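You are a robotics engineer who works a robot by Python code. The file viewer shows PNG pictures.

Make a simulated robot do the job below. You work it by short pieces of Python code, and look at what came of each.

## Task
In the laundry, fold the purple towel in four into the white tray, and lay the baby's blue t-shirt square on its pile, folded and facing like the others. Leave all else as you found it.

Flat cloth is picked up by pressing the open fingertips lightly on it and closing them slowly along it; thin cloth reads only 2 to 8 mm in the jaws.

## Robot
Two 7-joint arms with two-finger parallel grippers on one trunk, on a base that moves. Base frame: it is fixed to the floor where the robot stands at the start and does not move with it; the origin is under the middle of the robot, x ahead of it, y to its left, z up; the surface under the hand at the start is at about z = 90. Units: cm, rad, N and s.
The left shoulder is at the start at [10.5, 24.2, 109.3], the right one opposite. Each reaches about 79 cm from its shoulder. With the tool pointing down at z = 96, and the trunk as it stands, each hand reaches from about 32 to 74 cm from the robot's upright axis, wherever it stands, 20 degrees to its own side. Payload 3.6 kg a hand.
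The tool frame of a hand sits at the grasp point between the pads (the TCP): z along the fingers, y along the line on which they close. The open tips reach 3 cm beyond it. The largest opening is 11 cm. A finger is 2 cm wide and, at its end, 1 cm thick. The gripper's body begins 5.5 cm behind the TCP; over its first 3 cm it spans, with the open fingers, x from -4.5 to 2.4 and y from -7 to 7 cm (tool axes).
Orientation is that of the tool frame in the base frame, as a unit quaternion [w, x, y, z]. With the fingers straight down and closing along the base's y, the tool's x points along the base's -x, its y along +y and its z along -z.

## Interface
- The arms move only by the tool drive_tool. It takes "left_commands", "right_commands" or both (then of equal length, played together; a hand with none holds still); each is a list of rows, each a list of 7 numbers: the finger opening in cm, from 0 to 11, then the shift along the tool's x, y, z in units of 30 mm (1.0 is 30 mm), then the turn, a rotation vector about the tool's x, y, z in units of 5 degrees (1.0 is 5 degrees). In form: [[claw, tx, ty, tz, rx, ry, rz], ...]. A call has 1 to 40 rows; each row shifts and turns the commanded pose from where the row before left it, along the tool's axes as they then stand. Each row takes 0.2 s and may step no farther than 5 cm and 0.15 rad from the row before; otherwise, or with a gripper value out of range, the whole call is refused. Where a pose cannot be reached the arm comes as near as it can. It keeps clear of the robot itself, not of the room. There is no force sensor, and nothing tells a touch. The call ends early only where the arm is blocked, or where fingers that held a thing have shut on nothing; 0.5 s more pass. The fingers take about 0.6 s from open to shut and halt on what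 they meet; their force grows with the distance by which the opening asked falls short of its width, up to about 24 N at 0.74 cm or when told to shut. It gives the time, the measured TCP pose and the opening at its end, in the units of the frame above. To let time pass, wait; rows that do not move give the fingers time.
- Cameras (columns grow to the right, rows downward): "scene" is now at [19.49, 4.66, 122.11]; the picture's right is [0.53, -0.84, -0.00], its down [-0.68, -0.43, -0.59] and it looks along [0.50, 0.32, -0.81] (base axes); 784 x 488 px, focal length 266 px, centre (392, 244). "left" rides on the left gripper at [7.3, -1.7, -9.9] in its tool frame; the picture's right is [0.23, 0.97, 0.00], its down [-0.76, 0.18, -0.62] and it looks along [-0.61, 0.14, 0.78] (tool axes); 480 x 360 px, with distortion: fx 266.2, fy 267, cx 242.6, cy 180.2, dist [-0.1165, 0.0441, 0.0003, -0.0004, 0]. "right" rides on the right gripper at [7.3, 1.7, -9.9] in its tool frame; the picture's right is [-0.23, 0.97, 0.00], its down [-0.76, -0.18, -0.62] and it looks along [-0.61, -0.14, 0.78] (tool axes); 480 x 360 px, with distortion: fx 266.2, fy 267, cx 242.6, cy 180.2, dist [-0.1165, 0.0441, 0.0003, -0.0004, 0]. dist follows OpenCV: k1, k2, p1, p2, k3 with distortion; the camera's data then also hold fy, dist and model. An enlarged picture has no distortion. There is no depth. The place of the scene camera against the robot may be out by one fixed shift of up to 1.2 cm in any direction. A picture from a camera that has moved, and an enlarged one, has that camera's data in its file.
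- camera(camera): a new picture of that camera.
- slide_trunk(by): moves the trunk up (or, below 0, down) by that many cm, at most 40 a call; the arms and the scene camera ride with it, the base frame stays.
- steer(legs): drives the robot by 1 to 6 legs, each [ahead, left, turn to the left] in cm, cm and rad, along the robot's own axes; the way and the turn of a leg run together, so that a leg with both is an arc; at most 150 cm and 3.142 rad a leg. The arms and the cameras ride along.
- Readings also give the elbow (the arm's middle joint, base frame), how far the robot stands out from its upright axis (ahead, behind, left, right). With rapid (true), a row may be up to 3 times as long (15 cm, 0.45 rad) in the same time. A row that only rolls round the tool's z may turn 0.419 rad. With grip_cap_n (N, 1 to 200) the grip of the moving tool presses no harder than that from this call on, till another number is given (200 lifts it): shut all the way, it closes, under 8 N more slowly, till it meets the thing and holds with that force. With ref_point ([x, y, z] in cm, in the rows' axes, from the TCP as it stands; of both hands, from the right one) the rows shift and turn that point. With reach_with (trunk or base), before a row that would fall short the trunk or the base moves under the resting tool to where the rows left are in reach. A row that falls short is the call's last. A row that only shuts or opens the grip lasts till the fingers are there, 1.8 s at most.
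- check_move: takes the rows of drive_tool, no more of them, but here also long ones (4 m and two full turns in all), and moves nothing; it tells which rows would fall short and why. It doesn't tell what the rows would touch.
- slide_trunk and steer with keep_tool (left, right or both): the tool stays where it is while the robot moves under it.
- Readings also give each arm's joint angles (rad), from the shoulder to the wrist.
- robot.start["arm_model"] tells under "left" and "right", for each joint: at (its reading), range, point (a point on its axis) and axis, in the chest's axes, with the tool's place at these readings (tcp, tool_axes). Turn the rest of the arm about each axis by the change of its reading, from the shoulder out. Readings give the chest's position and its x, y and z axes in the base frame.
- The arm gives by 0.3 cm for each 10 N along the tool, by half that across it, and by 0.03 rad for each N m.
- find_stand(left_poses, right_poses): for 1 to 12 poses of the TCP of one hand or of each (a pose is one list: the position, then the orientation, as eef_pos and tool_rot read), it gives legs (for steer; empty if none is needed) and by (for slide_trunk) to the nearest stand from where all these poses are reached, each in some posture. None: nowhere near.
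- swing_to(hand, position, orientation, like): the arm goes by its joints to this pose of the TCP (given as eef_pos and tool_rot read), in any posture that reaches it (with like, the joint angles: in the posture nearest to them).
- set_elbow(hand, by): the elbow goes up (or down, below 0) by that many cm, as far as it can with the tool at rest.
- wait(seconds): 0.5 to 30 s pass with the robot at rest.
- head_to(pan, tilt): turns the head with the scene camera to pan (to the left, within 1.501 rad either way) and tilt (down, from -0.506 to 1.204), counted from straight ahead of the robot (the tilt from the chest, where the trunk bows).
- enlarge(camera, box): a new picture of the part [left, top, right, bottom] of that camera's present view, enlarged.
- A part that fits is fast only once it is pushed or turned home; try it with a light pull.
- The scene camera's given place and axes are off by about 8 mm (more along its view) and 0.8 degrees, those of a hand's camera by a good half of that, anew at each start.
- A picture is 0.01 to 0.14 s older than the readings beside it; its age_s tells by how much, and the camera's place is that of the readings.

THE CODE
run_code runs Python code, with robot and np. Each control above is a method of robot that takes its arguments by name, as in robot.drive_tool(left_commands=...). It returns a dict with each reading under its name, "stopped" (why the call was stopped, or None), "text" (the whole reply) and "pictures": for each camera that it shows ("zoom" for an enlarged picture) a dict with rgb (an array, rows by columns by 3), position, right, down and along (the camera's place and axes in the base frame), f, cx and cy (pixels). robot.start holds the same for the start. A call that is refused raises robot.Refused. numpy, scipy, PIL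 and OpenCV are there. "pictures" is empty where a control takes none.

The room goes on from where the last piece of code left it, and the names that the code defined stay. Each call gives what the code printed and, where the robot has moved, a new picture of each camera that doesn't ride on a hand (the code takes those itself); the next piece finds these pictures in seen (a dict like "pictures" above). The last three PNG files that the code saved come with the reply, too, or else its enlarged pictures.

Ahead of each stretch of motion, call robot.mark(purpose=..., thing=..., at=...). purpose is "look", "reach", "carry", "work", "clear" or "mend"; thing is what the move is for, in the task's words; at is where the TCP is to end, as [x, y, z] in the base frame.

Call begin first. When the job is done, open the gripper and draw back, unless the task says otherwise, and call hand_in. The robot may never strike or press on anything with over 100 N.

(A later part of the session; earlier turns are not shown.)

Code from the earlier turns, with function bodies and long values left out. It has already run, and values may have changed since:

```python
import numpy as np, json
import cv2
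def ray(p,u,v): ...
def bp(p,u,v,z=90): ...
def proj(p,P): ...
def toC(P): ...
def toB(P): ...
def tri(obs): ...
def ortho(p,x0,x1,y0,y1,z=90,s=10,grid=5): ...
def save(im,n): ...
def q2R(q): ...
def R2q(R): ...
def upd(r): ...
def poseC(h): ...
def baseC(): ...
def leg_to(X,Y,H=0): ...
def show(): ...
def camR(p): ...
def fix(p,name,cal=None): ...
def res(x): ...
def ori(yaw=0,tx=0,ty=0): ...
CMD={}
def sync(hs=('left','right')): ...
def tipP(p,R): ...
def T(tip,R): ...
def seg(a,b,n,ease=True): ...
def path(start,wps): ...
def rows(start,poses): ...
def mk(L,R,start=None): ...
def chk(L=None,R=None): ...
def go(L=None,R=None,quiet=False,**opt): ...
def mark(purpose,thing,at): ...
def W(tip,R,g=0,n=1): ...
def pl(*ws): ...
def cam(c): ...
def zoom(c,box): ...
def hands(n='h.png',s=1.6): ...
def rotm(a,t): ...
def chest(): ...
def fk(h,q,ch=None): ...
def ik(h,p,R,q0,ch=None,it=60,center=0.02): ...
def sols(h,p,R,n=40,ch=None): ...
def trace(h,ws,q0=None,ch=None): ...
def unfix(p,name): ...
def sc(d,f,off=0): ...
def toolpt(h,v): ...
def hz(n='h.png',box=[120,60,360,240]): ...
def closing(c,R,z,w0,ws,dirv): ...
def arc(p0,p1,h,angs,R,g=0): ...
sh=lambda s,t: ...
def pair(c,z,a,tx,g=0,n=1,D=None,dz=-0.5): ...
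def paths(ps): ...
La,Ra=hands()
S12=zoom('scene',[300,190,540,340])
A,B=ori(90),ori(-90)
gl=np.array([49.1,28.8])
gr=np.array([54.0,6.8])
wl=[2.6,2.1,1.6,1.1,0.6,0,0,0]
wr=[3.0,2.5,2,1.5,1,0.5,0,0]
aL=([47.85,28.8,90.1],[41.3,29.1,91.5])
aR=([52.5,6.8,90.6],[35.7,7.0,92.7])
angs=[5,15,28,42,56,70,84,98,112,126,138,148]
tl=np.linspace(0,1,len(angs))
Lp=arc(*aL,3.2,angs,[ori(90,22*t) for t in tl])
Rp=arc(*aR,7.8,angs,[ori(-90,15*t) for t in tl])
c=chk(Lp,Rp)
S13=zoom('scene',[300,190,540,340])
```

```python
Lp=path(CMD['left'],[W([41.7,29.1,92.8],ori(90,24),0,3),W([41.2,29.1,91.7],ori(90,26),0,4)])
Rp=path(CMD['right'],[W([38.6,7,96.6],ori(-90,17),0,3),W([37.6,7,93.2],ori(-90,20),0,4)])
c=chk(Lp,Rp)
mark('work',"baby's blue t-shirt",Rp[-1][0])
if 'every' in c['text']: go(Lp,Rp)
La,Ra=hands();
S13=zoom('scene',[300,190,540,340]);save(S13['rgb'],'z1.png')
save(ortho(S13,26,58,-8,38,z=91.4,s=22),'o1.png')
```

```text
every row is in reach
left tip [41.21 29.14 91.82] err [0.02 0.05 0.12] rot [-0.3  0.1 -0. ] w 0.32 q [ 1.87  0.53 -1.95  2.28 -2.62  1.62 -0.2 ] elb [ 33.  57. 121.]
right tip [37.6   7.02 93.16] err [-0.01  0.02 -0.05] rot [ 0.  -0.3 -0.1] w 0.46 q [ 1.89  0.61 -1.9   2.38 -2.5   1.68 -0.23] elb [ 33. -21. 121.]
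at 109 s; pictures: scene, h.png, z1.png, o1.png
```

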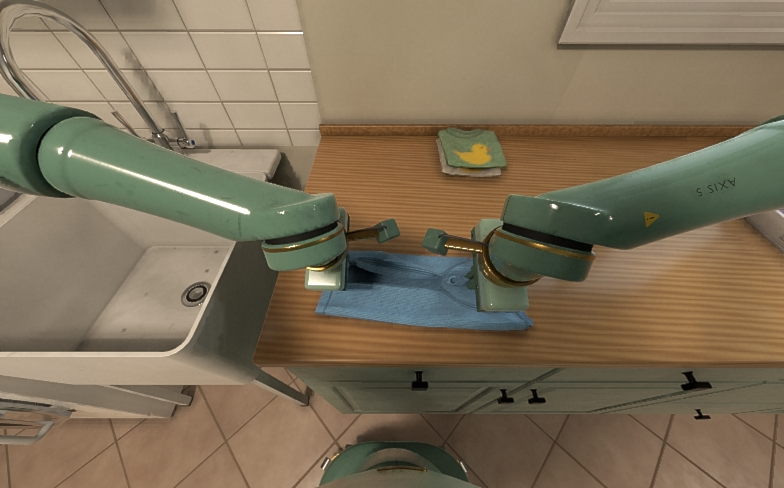

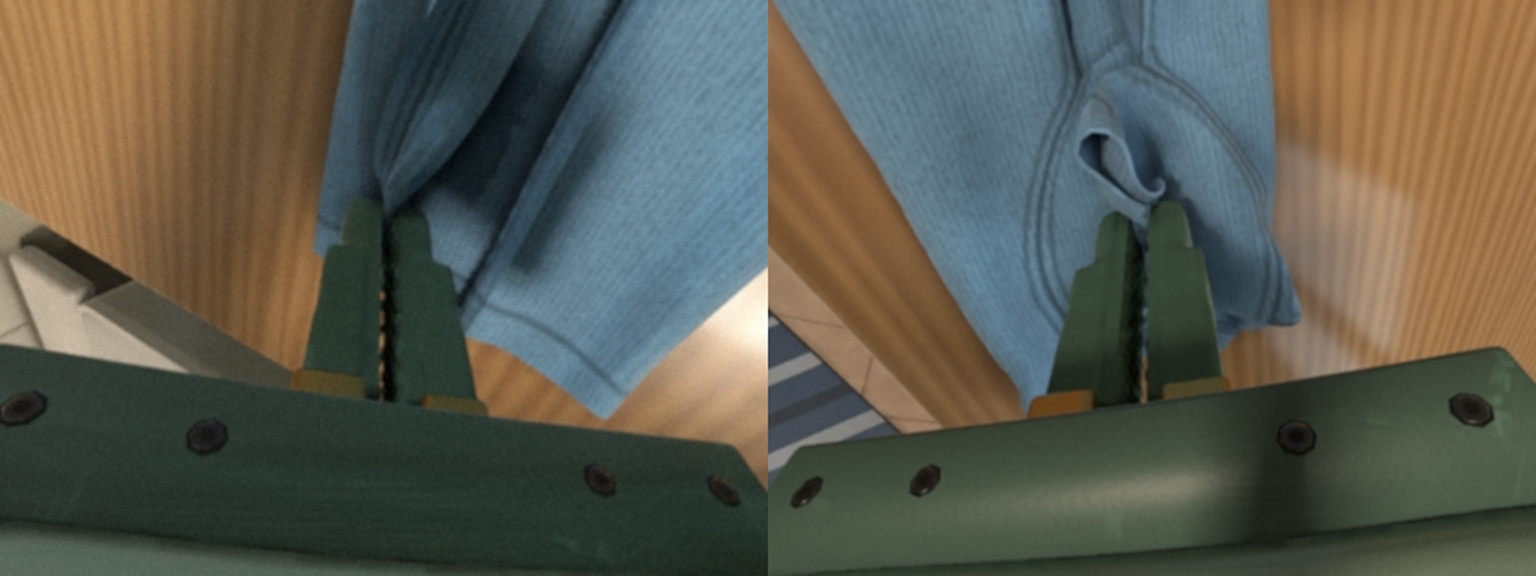

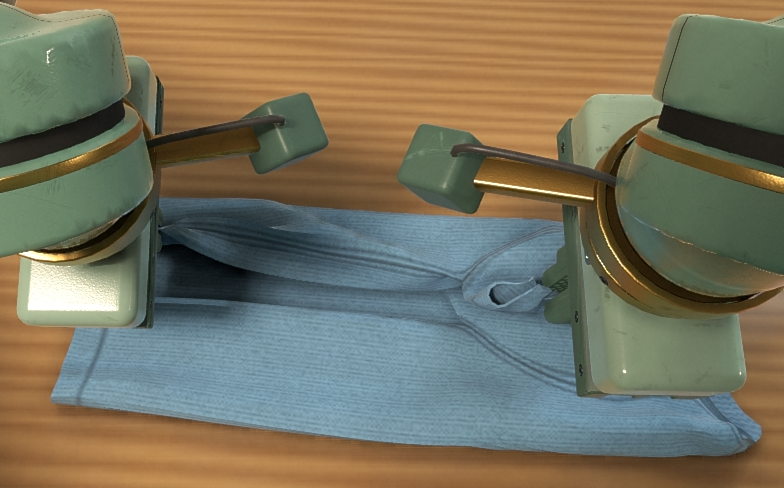

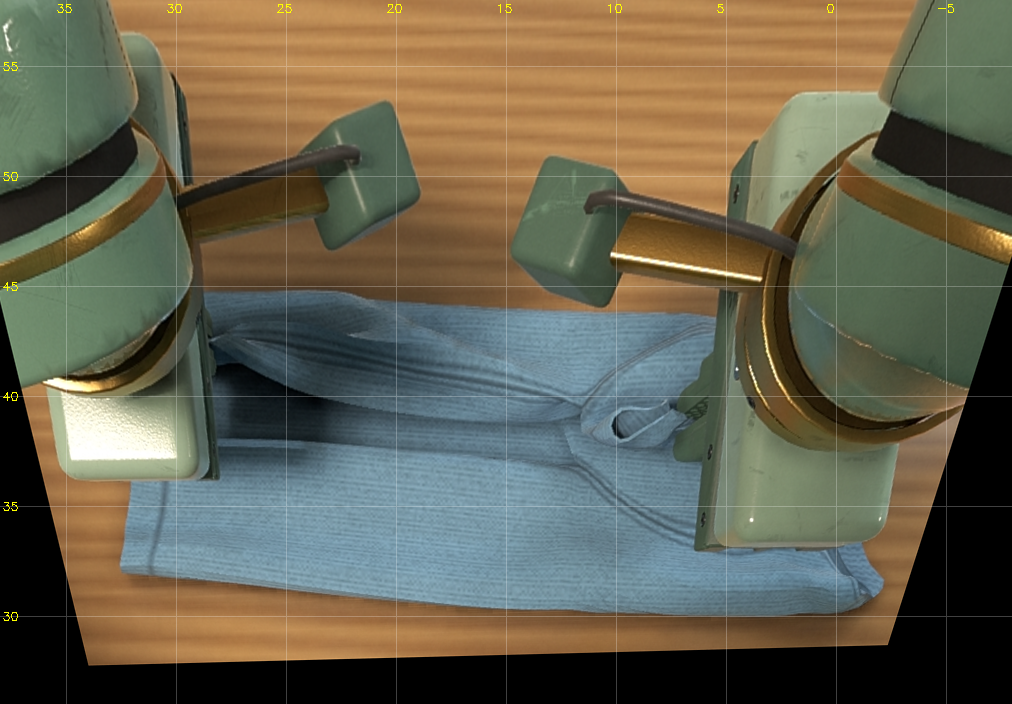

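```python
Lp=path(CMD['left'],[W([40.8,29.1,92.3],ori(90,25),2.2,4),W([37.3,29.1,92.5],ori(90,16),2.2,5),W([35.8,29.6,95],ori(90,10),2.4,3),W([36,31.5,100],ori(90,4),3,4)])
Rp=path(CMD['right'],[W([37.2,7,93.7],ori(-90,19),2.2,4),W([33.5,7,94],ori(-90,10),2.2,5),W([32.3,6,96.5],ori(-90,5),2.4,3),W([34,-2,102],ori(-90,0),3,4)])
c=chk(Lp,Rp)
mark('clear',"baby's blue t-shirt",Rp[-1][0])
if 'every' in c['text']: go(Lp,Rp)
La,Ra=hands();
S13=zoom('scene',[300,200,560,350]);save(S13['rgb'],'z1.png')
save(ortho(S13,26,58,-8,38,z=91.5,s=22),'o1.png')
```

```text
every row is in reach
left tip [ 36.03  31.53 100.11] err [0.03 0.04 0.11] rot [-0.1 -0.  -0.1] w 2.88 q [ 2.01  0.66 -1.72  2.23 -1.99  1.75 -0.58] elb [ 30.  60. 125.]
right tip [ 34.06  -1.98 102.  ] err [0.06 0.   0.  ] rot [0.3 0.  0. ] w 2.88 q [ 2.09  0.97 -1.74  2.32 -1.92  1.85 -0.83] elb [ 24. -29. 124.]
at 112 s; pictures: scene, h.png, z1.png, o1.png
```

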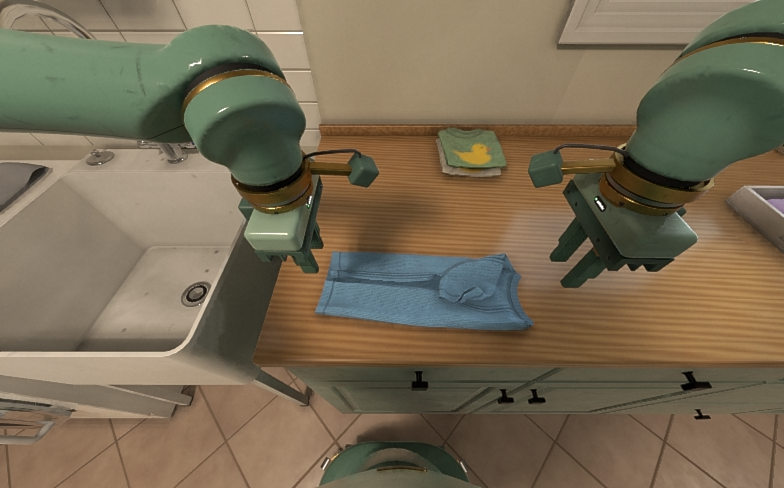

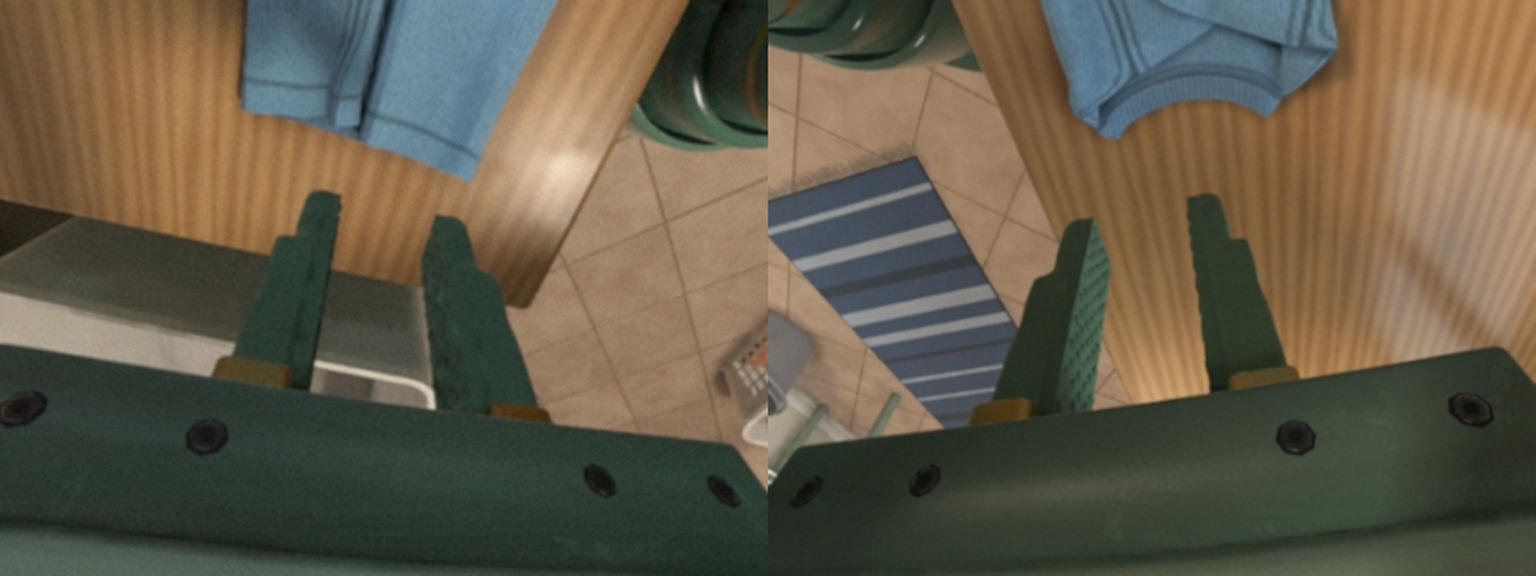

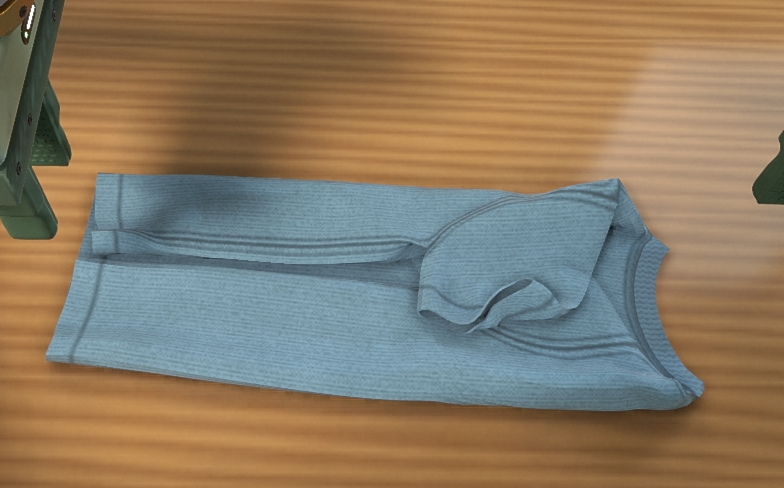

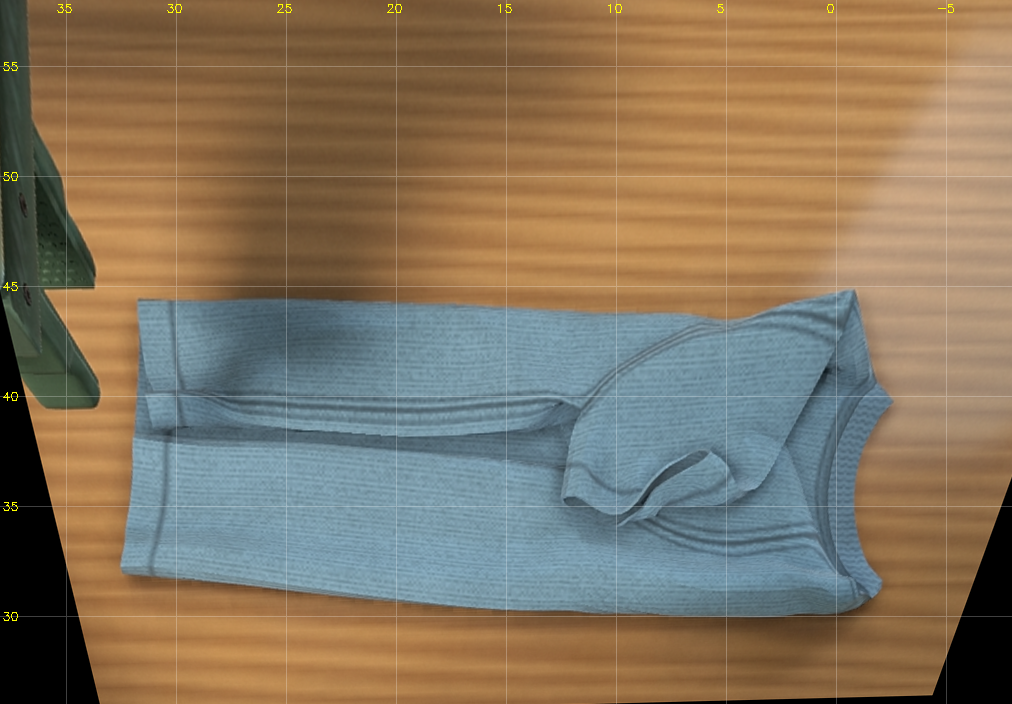

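```python
G=ori(-182.5);gc=np.array([38.5,28.95])
Lp=path(CMD['left'],[W([40,46,104],ori(90),3,7),W([42,52,105],ori(90),3,5),W([42,52,105],ori(90),3,8)])
Rp=path(CMD['right'],[W([37,14,101],ori(-135),4.2,8),W([*(gc+[0,-0.5]),95.5],G,4.2,7),W([*gc,90.6],G,4.2,5)])
c=chk(Lp,Rp)
mark('reach',"baby's blue t-shirt",Rp[-1][0])
if 'every' in c['text']: go(Lp,Rp)
z=zoom('right',[120,60,360,240]);save(cv2.resize(z['rgb'],None,fx=2,fy=2,interpolation=cv2.INTER_CUBIC),'r.png')
```

```text
every row is in reach
left tip [ 41.94  52.11 105.11] err [-0.07  0.11  0.11] rot [ 0.1 -0.2  0. ] w 2.88 q [ 2.24  1.12 -1.9   1.93 -1.98  1.99 -1.45] elb [ 19.  70. 125.]
right tip [38.49 29.01 90.62] err [-0.02  0.07  0.02] rot [-0.2 -0.2  0.3] w 4.16 q [ 1.65 -0.08 -1.66  1.5  -2.2   1.8   1.07] elb [ 36.   0. 115.]
at 117 s; pictures: scene, r.png
```

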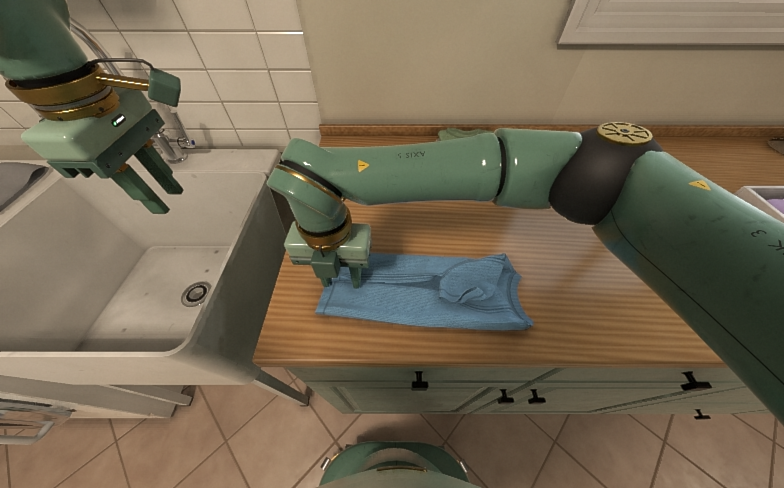

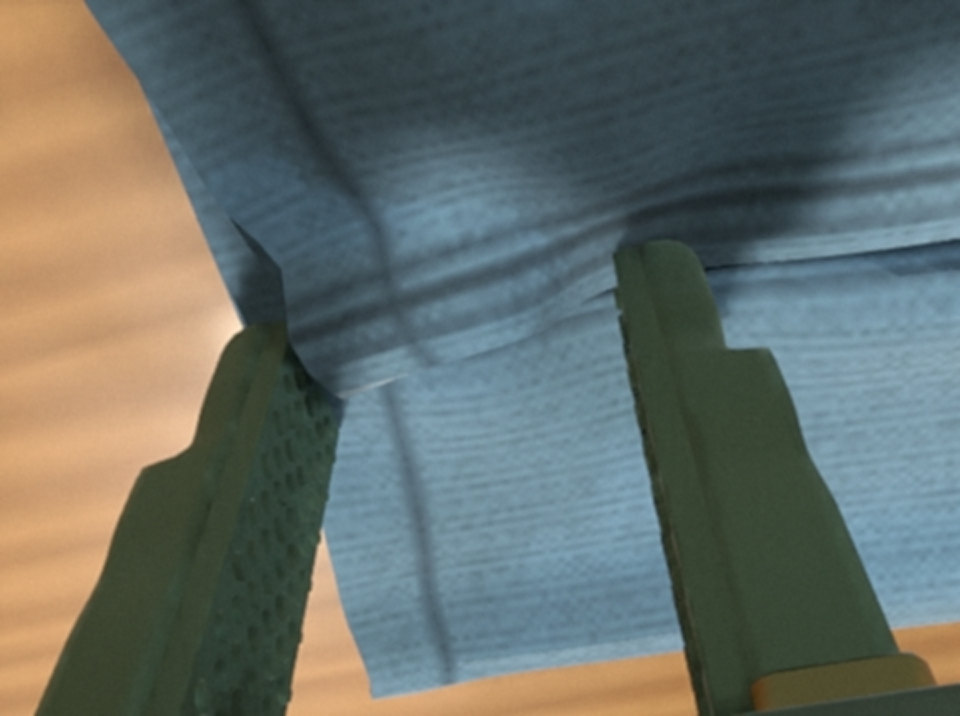

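```python
mark('work',"baby's blue t-shirt",T([gc[0],gc[1]-1.7,90.35],G))
go(None,closing(gc,G,90.35,4.2,[4.2,3.7,3.2,2.7,2.2,1.7,1.2,0.7,0,0],[0,-0.8]))
z=zoom('right',[120,60,360,240]);save(cv2.resize(z['rgb'],None,fx=2,fy=2,interpolation=cv2.INTER_CUBIC),'r.png')
z=zoom('scene',[290,230,430,335]);save(z['rgb'],'z1.png')
```

```text
right tip [38.5  27.45 90.56] err [-0.01  0.17  0.21] rot [ 0.3 -0.3  0.2] w 0.81 q [ 1.65 -0.02 -1.66  1.56 -2.21  1.78  1.09] elb [ 36.  -1. 115.]
at 119 s; pictures: scene, r.png, z1.png
```

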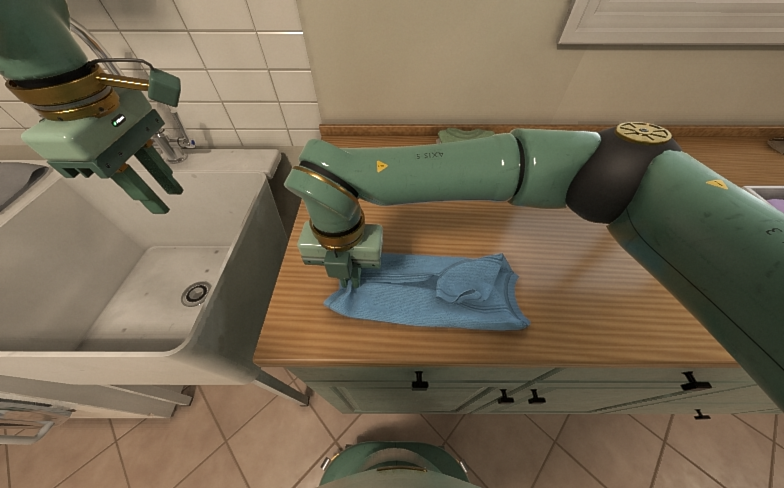

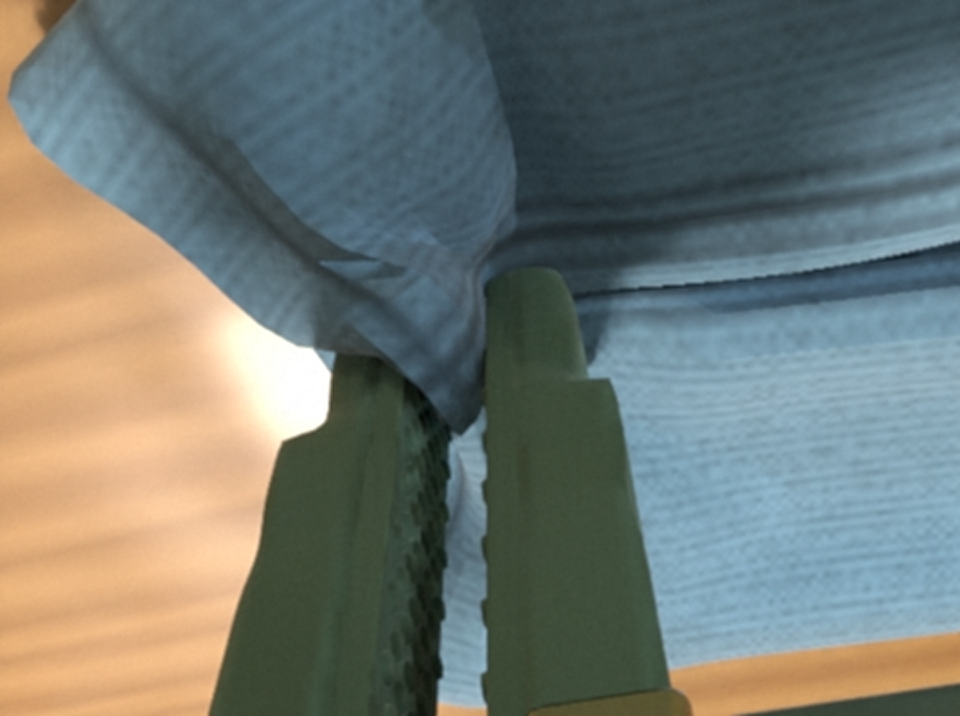

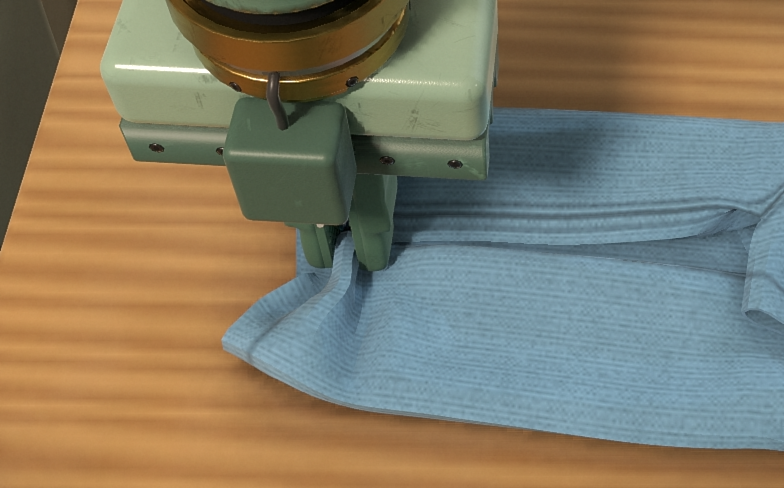

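```python
aR=([38.5,27.3,90.6],[37.2,6.3,93.8])
angs=[5,15,27,39,51,63,75,87,96]
tl=np.array(angs)/170*52
Rp=arc(*aR,9.0,angs,[ori(-182.5+a/170*4,0,t) for t,a in zip(tl,angs)])
c=chk(None,Rp)
mark('work',"baby's blue t-shirt",Rp[-1][0])
if 'every' in c['text']: go(None,Rp)
hands()
z=zoom('scene',[330,180,550,340]);save(z['rgb'],'z1.png')
```

```text
every row is in reach
right tip [ 37.81  15.77 101.3 ] err [ 0.02  0.07 -0.01] rot [-0.1 -0.2  0. ] w 0.71 q [ 1.52  0.67 -1.25  2.14 -2.    1.56  0.99] elb [ 31. -22. 114.]
at 121 s; pictures: scene, h.png, z1.png
```

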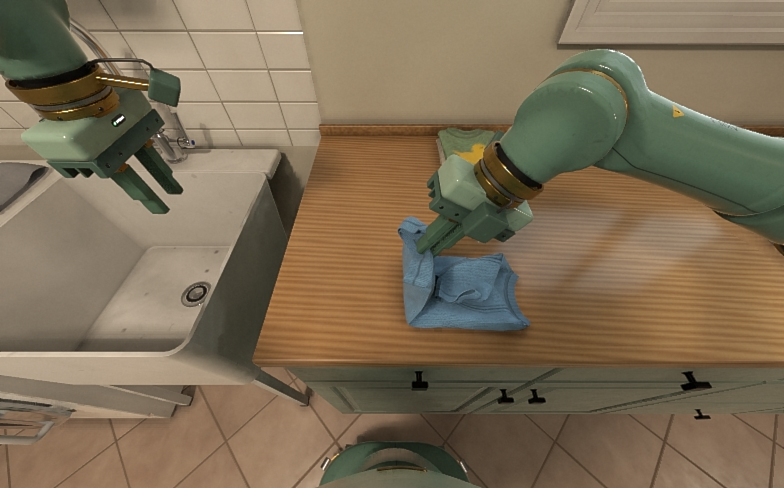

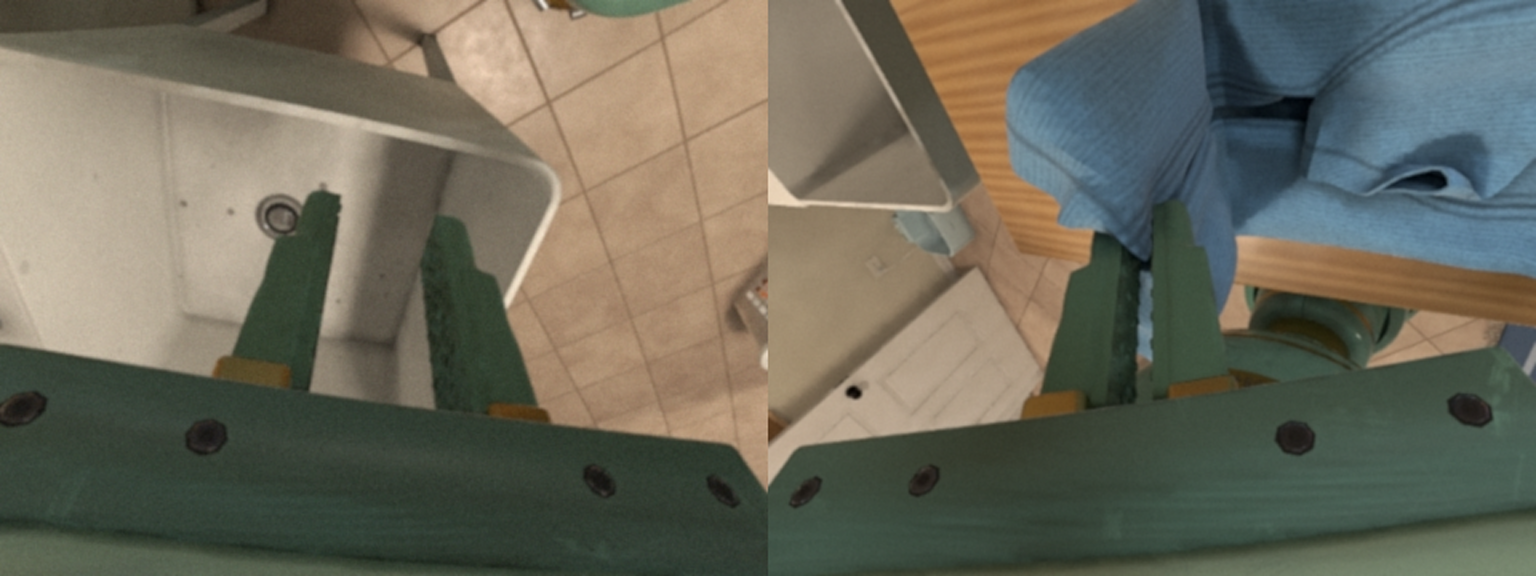

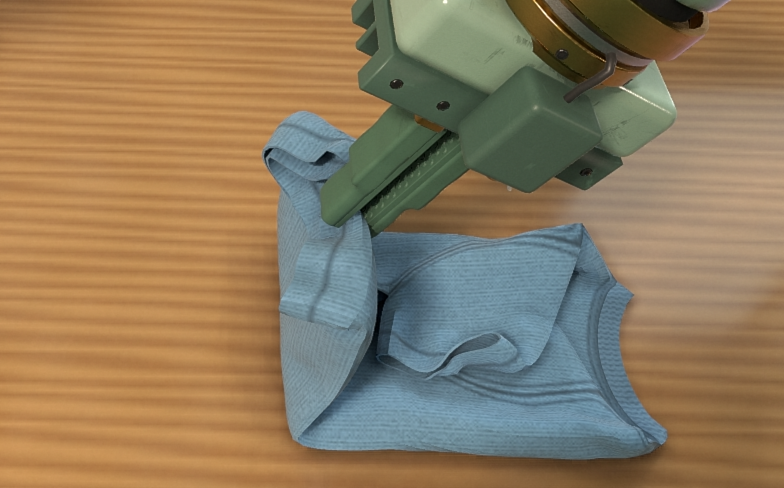

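```python
angs=[104,115,127,139,151,162,171,176]
tl=np.minimum(np.array(angs)/170*52,52)
Rp=arc(*aR,9.0,angs,[ori(-182.5+a/170*4,0,t) for t,a in zip(tl,angs)])
c=chk(None,Rp)
mark('work',"baby's blue t-shirt",Rp[-1][0])
if 'every' in c['text']: go(None,Rp)
La,Ra=hands()
S14=zoom('scene',[370,215,570,350]);save(S14['rgb'],'z1.png')
save(ortho(S14,26,52,-8,22,z=92,s=25),'o1.png')
```

```text
every row is in reach
right tip [37.25  6.39 94.38] err [ 0.04  0.07 -0.03] rot [-0.2  0.2 -0.3] w 0.69 q [ 0.98  1.14 -1.05  2.15 -1.55  1.05  0.41] elb [ 18. -33. 109.]
at 123 s; pictures: scene, h.png, z1.png, o1.png
```

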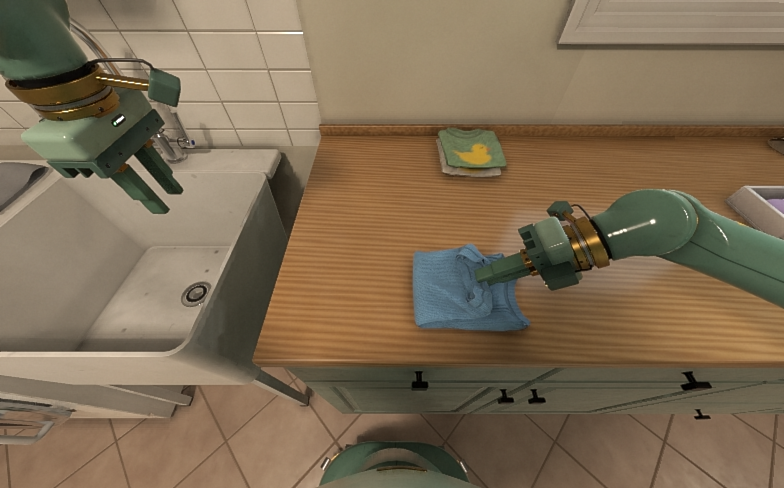

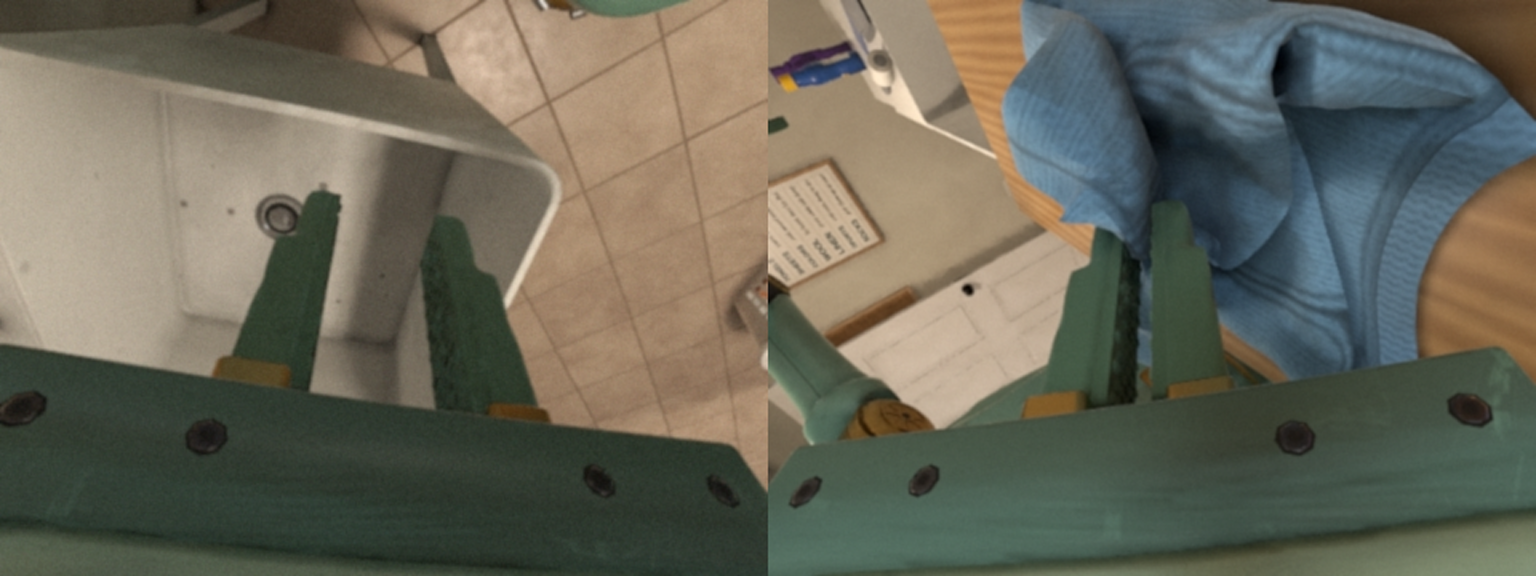

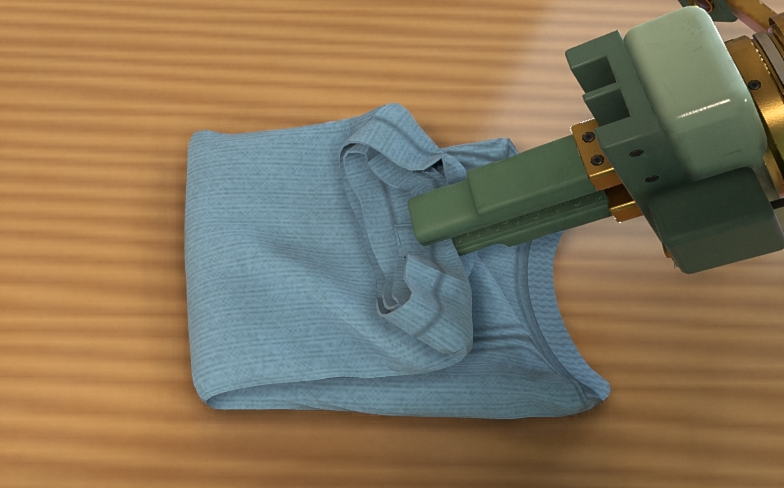

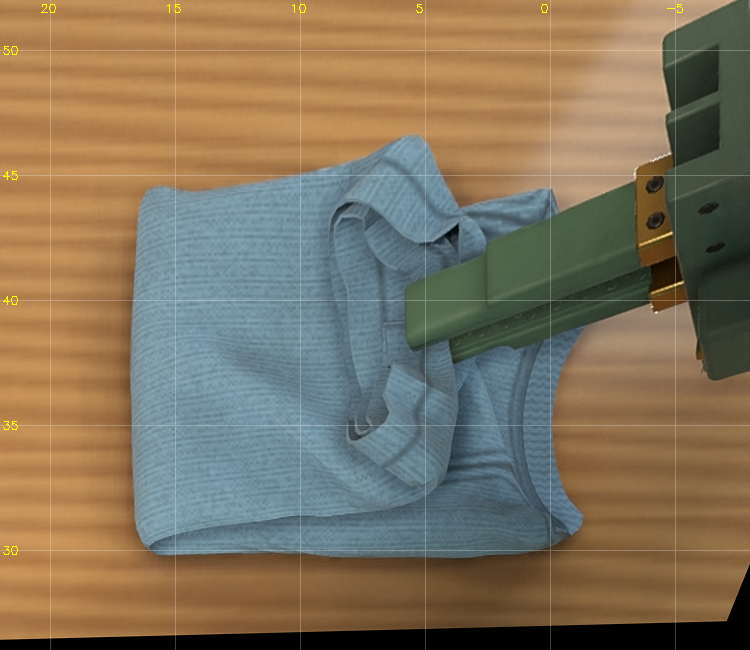

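```python
yw=-178.5
Rp=path(CMD['right'],[W([36.9,5.0,94.2],ori(yw,0,50),0,3),W([36.9,5.4,94.9],ori(yw,0,42),2.2,3),W([36.9,5.8,95.2],ori(yw,0,25),4.5,4)])
c=chk(None,Rp)
mark('clear',"baby's blue t-shirt",Rp[-1][0])
if 'every' in c['text']: go(None,Rp)
La,Ra=hands()
S14=zoom('scene',[370,215,570,350]);save(S14['rgb'],'z1.png')
```

```text
every row is in reach
right tip [36.92  5.84 95.16] err [ 0.01  0.04 -0.04] rot [ 0.  -0.  -0.3] w 4.51 q [ 1.34  0.97 -1.23  2.24 -2.04  1.56  0.74] elb [ 25. -29. 111.]
at 126 s; pictures: scene, h.png, z1.png
```

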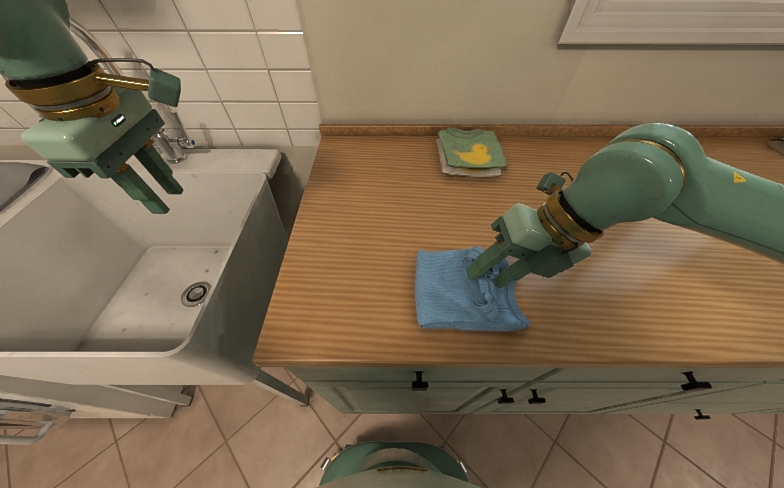

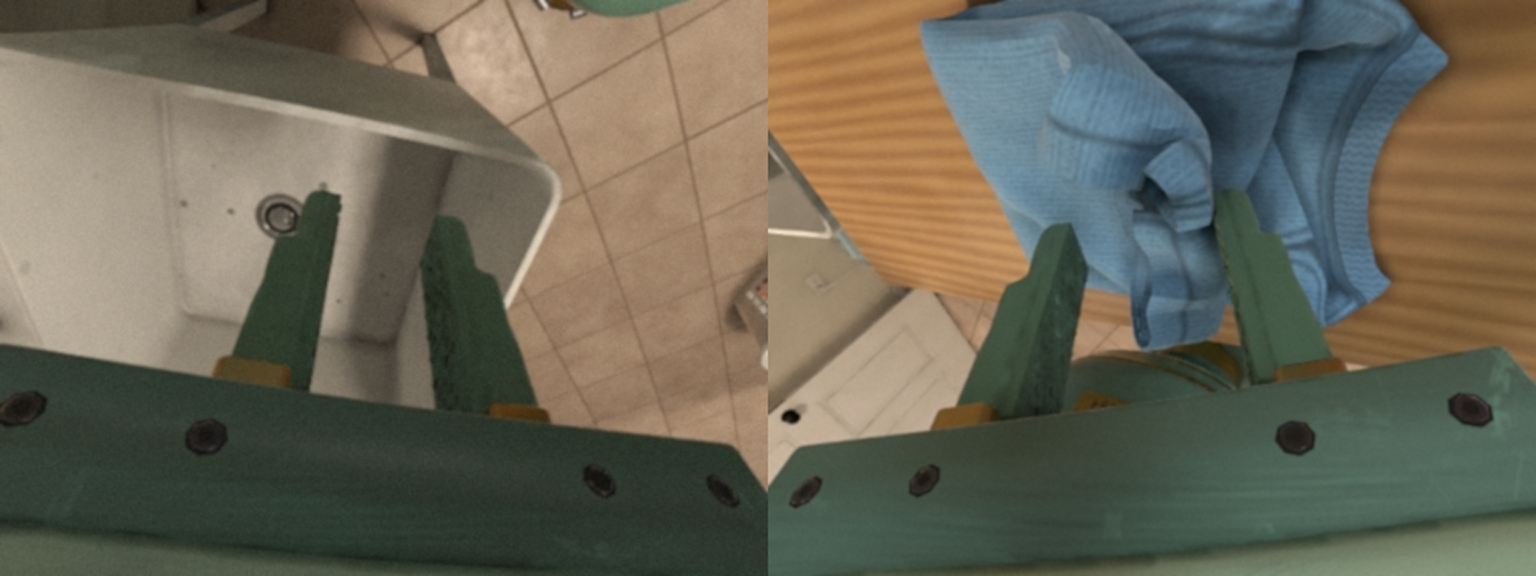

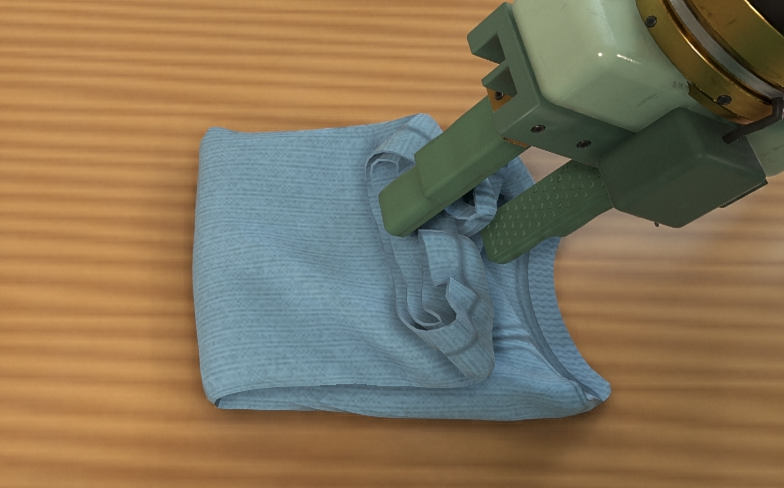

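```python
Rp=path(CMD['right'],[W([37,4.9,94.3],ori(yw,0,6),7.5,4),W([37,4.2,93.6],ori(yw,0,0),8,2),W([37,-3.5,93.5],ori(yw,0,0),8,7),W([37,-5,97],ori(yw,0,0),8,3),W([37,2,102],ori(yw,0,0),7.5,4)])
c=chk(None,Rp)
mark('work',"baby's blue t-shirt",Rp[-1][0])
if 'every' in c['text']: go(None,Rp)
La,Ra=hands()
S14=zoom('scene',[380,230,560,350]);save(S14['rgb'],'z1.png')
save(ortho(S14,26,52,-8,22,z=92,s=25),'o1.png')
```

```text
every row is in reach
right tip [ 36.94   1.97 101.97] err [-0.06 -0.03 -0.03] rot [ 0.1 -0.  -0.2] w 7.41 q [ 1.78  0.8  -1.42  2.18 -2.15  2.11  0.66] elb [ 29. -26. 120.]
at 130 s; pictures: scene, h.png, z1.png, o1.png
```

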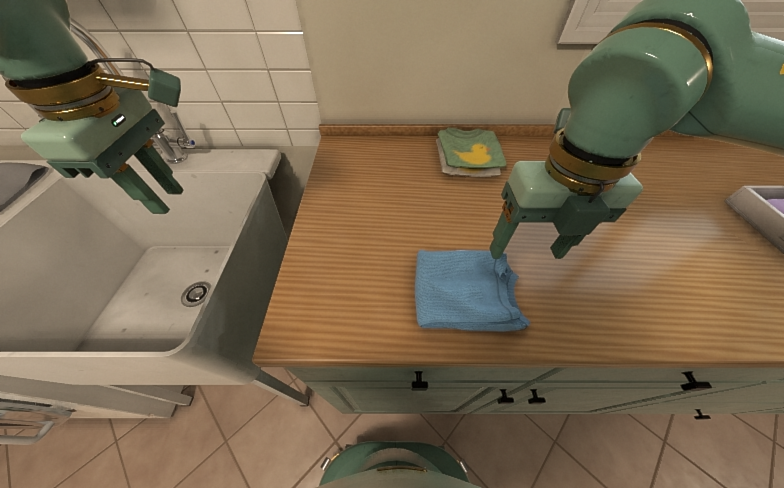

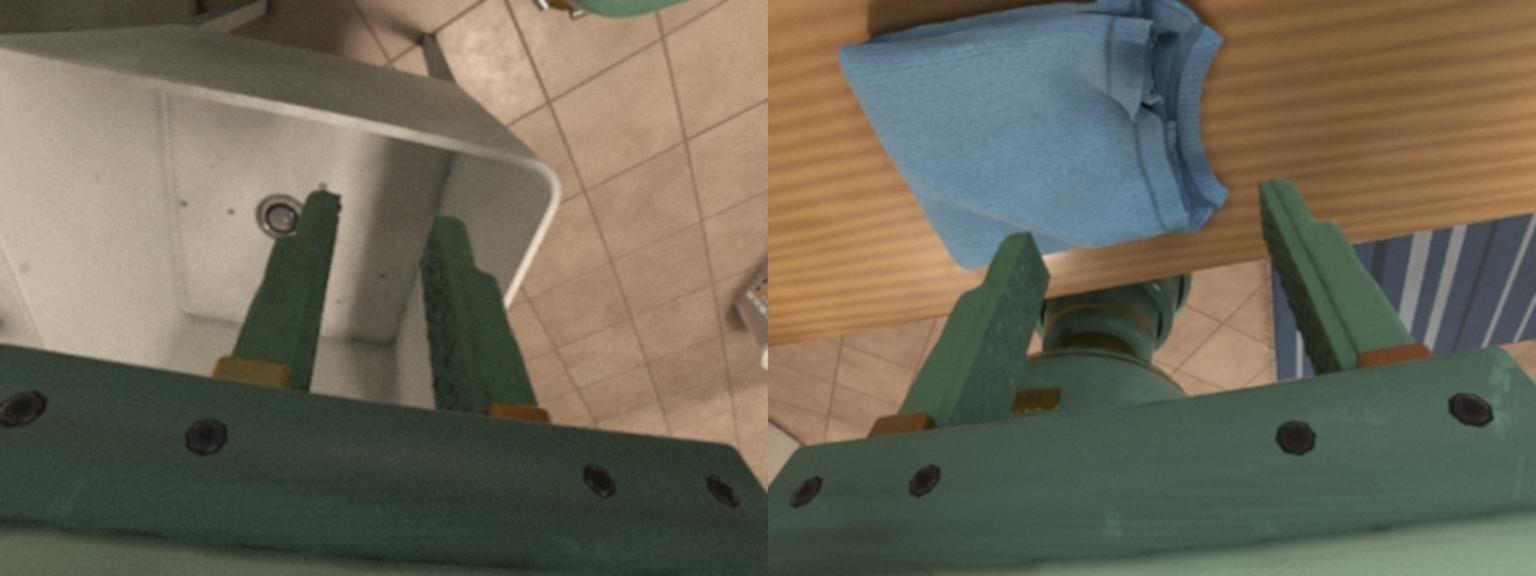

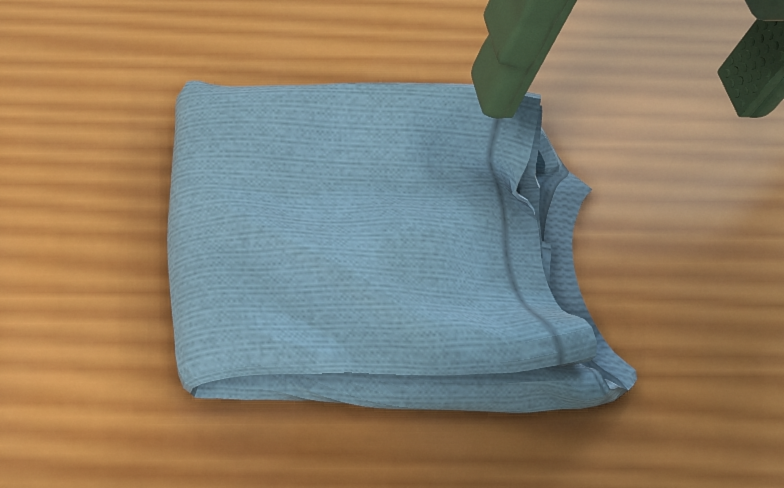

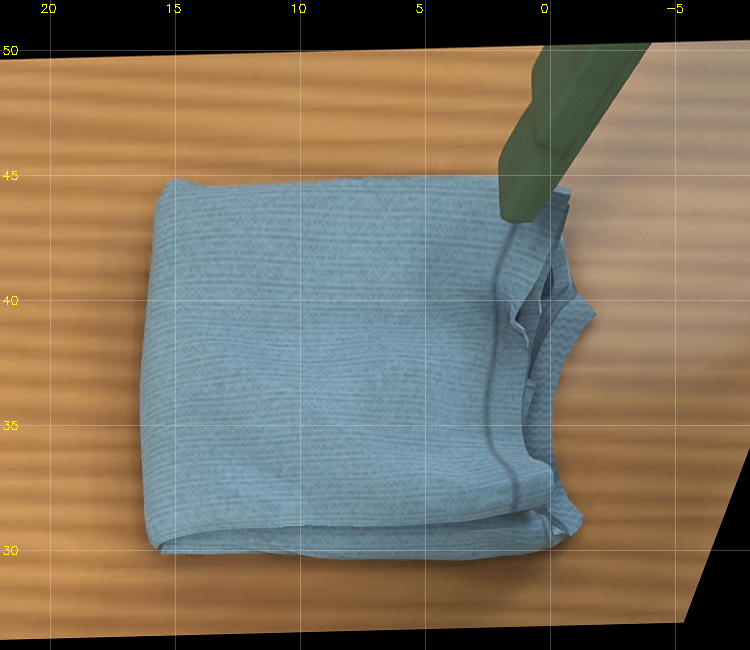

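```python
G=ori(-180+1.5);gc=np.array([37.0,14.35])
Rp=path(CMD['right'],[W([37,12.5,98.5],G,5,6),W([*gc,94],G,5,4),W([*gc,90.55],G,5,5)])
c=chk(None,Rp)
mark('reach',"baby's blue t-shirt",Rp[-1][0])
if 'every' in c['text']: go(None,Rp)
z=zoom('right',[100,40,380,250]);save(cv2.resize(z['rgb'],None,fx=2,fy=2,interpolation=cv2.INTER_CUBIC),'r.png')
z=zoom('scene',[380,230,560,350]);save(z['rgb'],'z1.png')
```

```text
every row is in reach
right tip [36.97 14.43 90.91] err [-0.04  0.12  0.36] rot [-0.8 -0.1  0. ] w 5.01 q [ 1.56  0.39 -1.56  1.99 -2.36  1.94  0.95] elb [ 35. -14. 113.]
at 134 s; pictures: scene, r.png, z1.png
```

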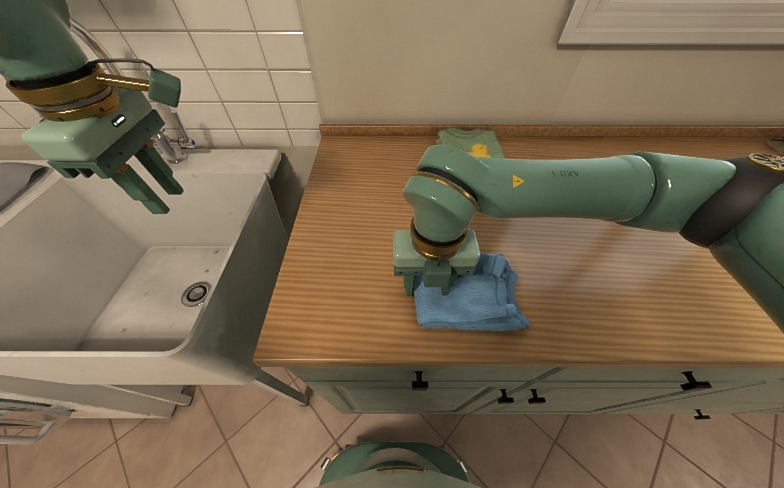

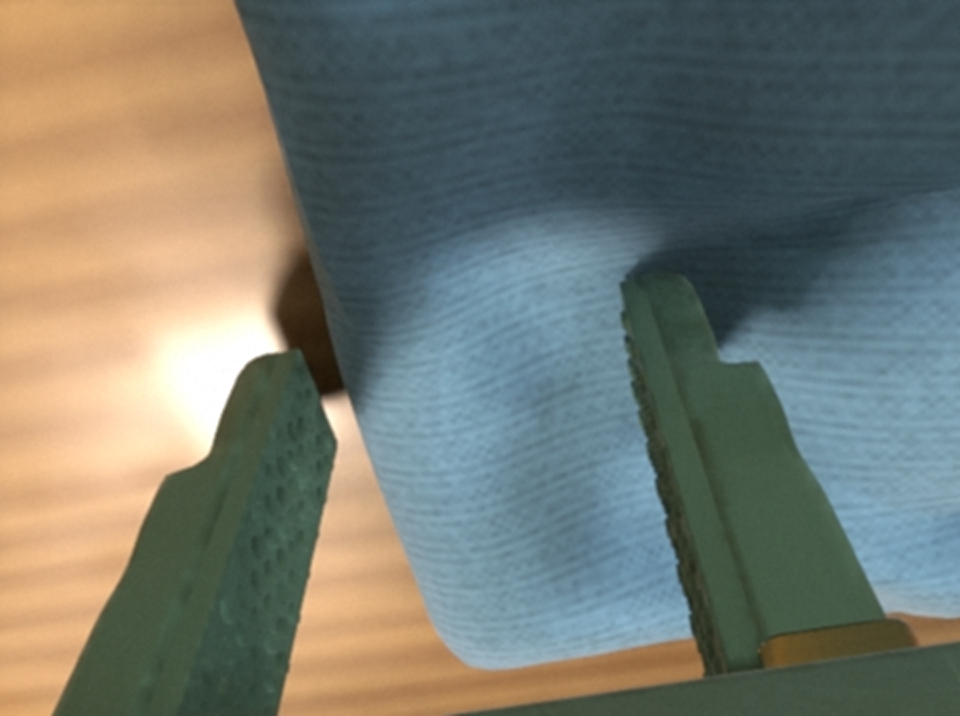

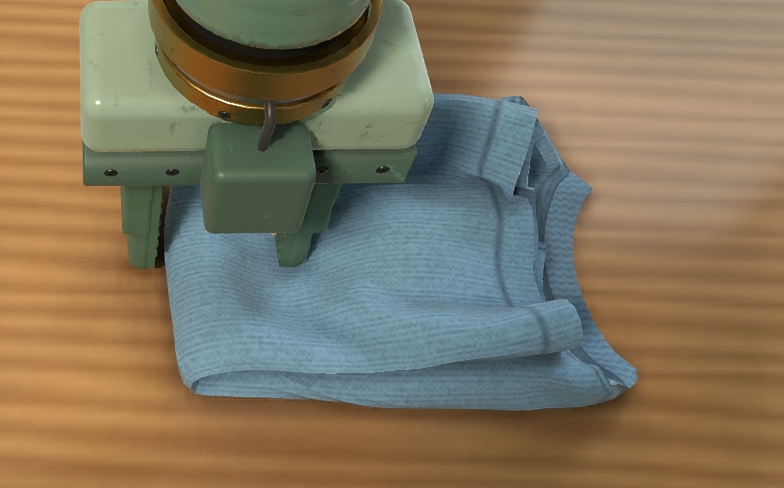

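```python
mark('work',"baby's blue t-shirt",T([gc[0],gc[1]-1.8,90.65],G))
ws=[4.5,4,3.5,3,2.5,2,1.5,1,0.5,0,0]
Rp=[list(W([gc[0],gc[1]-min((5-w)/2,1.75),90.65],G,w)[:3]) for w in ws]
go(None,Rp)
z=zoom('right',[100,40,380,250]);save(cv2.resize(z['rgb'],None,fx=2,fy=2,interpolation=cv2.INTER_CUBIC),'r.png')
z=zoom('scene',[380,230,560,350]);save(z['rgb'],'z1.png')
```

```text
right tip [36.99 12.75 90.96] err [-0.03  0.15  0.31] rot [-0.1 -0.3  0.1] w 0.87 q [ 1.56  0.45 -1.56  2.03 -2.36  1.93  0.93] elb [ 34. -16. 113.]
at 141 s; pictures: scene, r.png, z1.png
```

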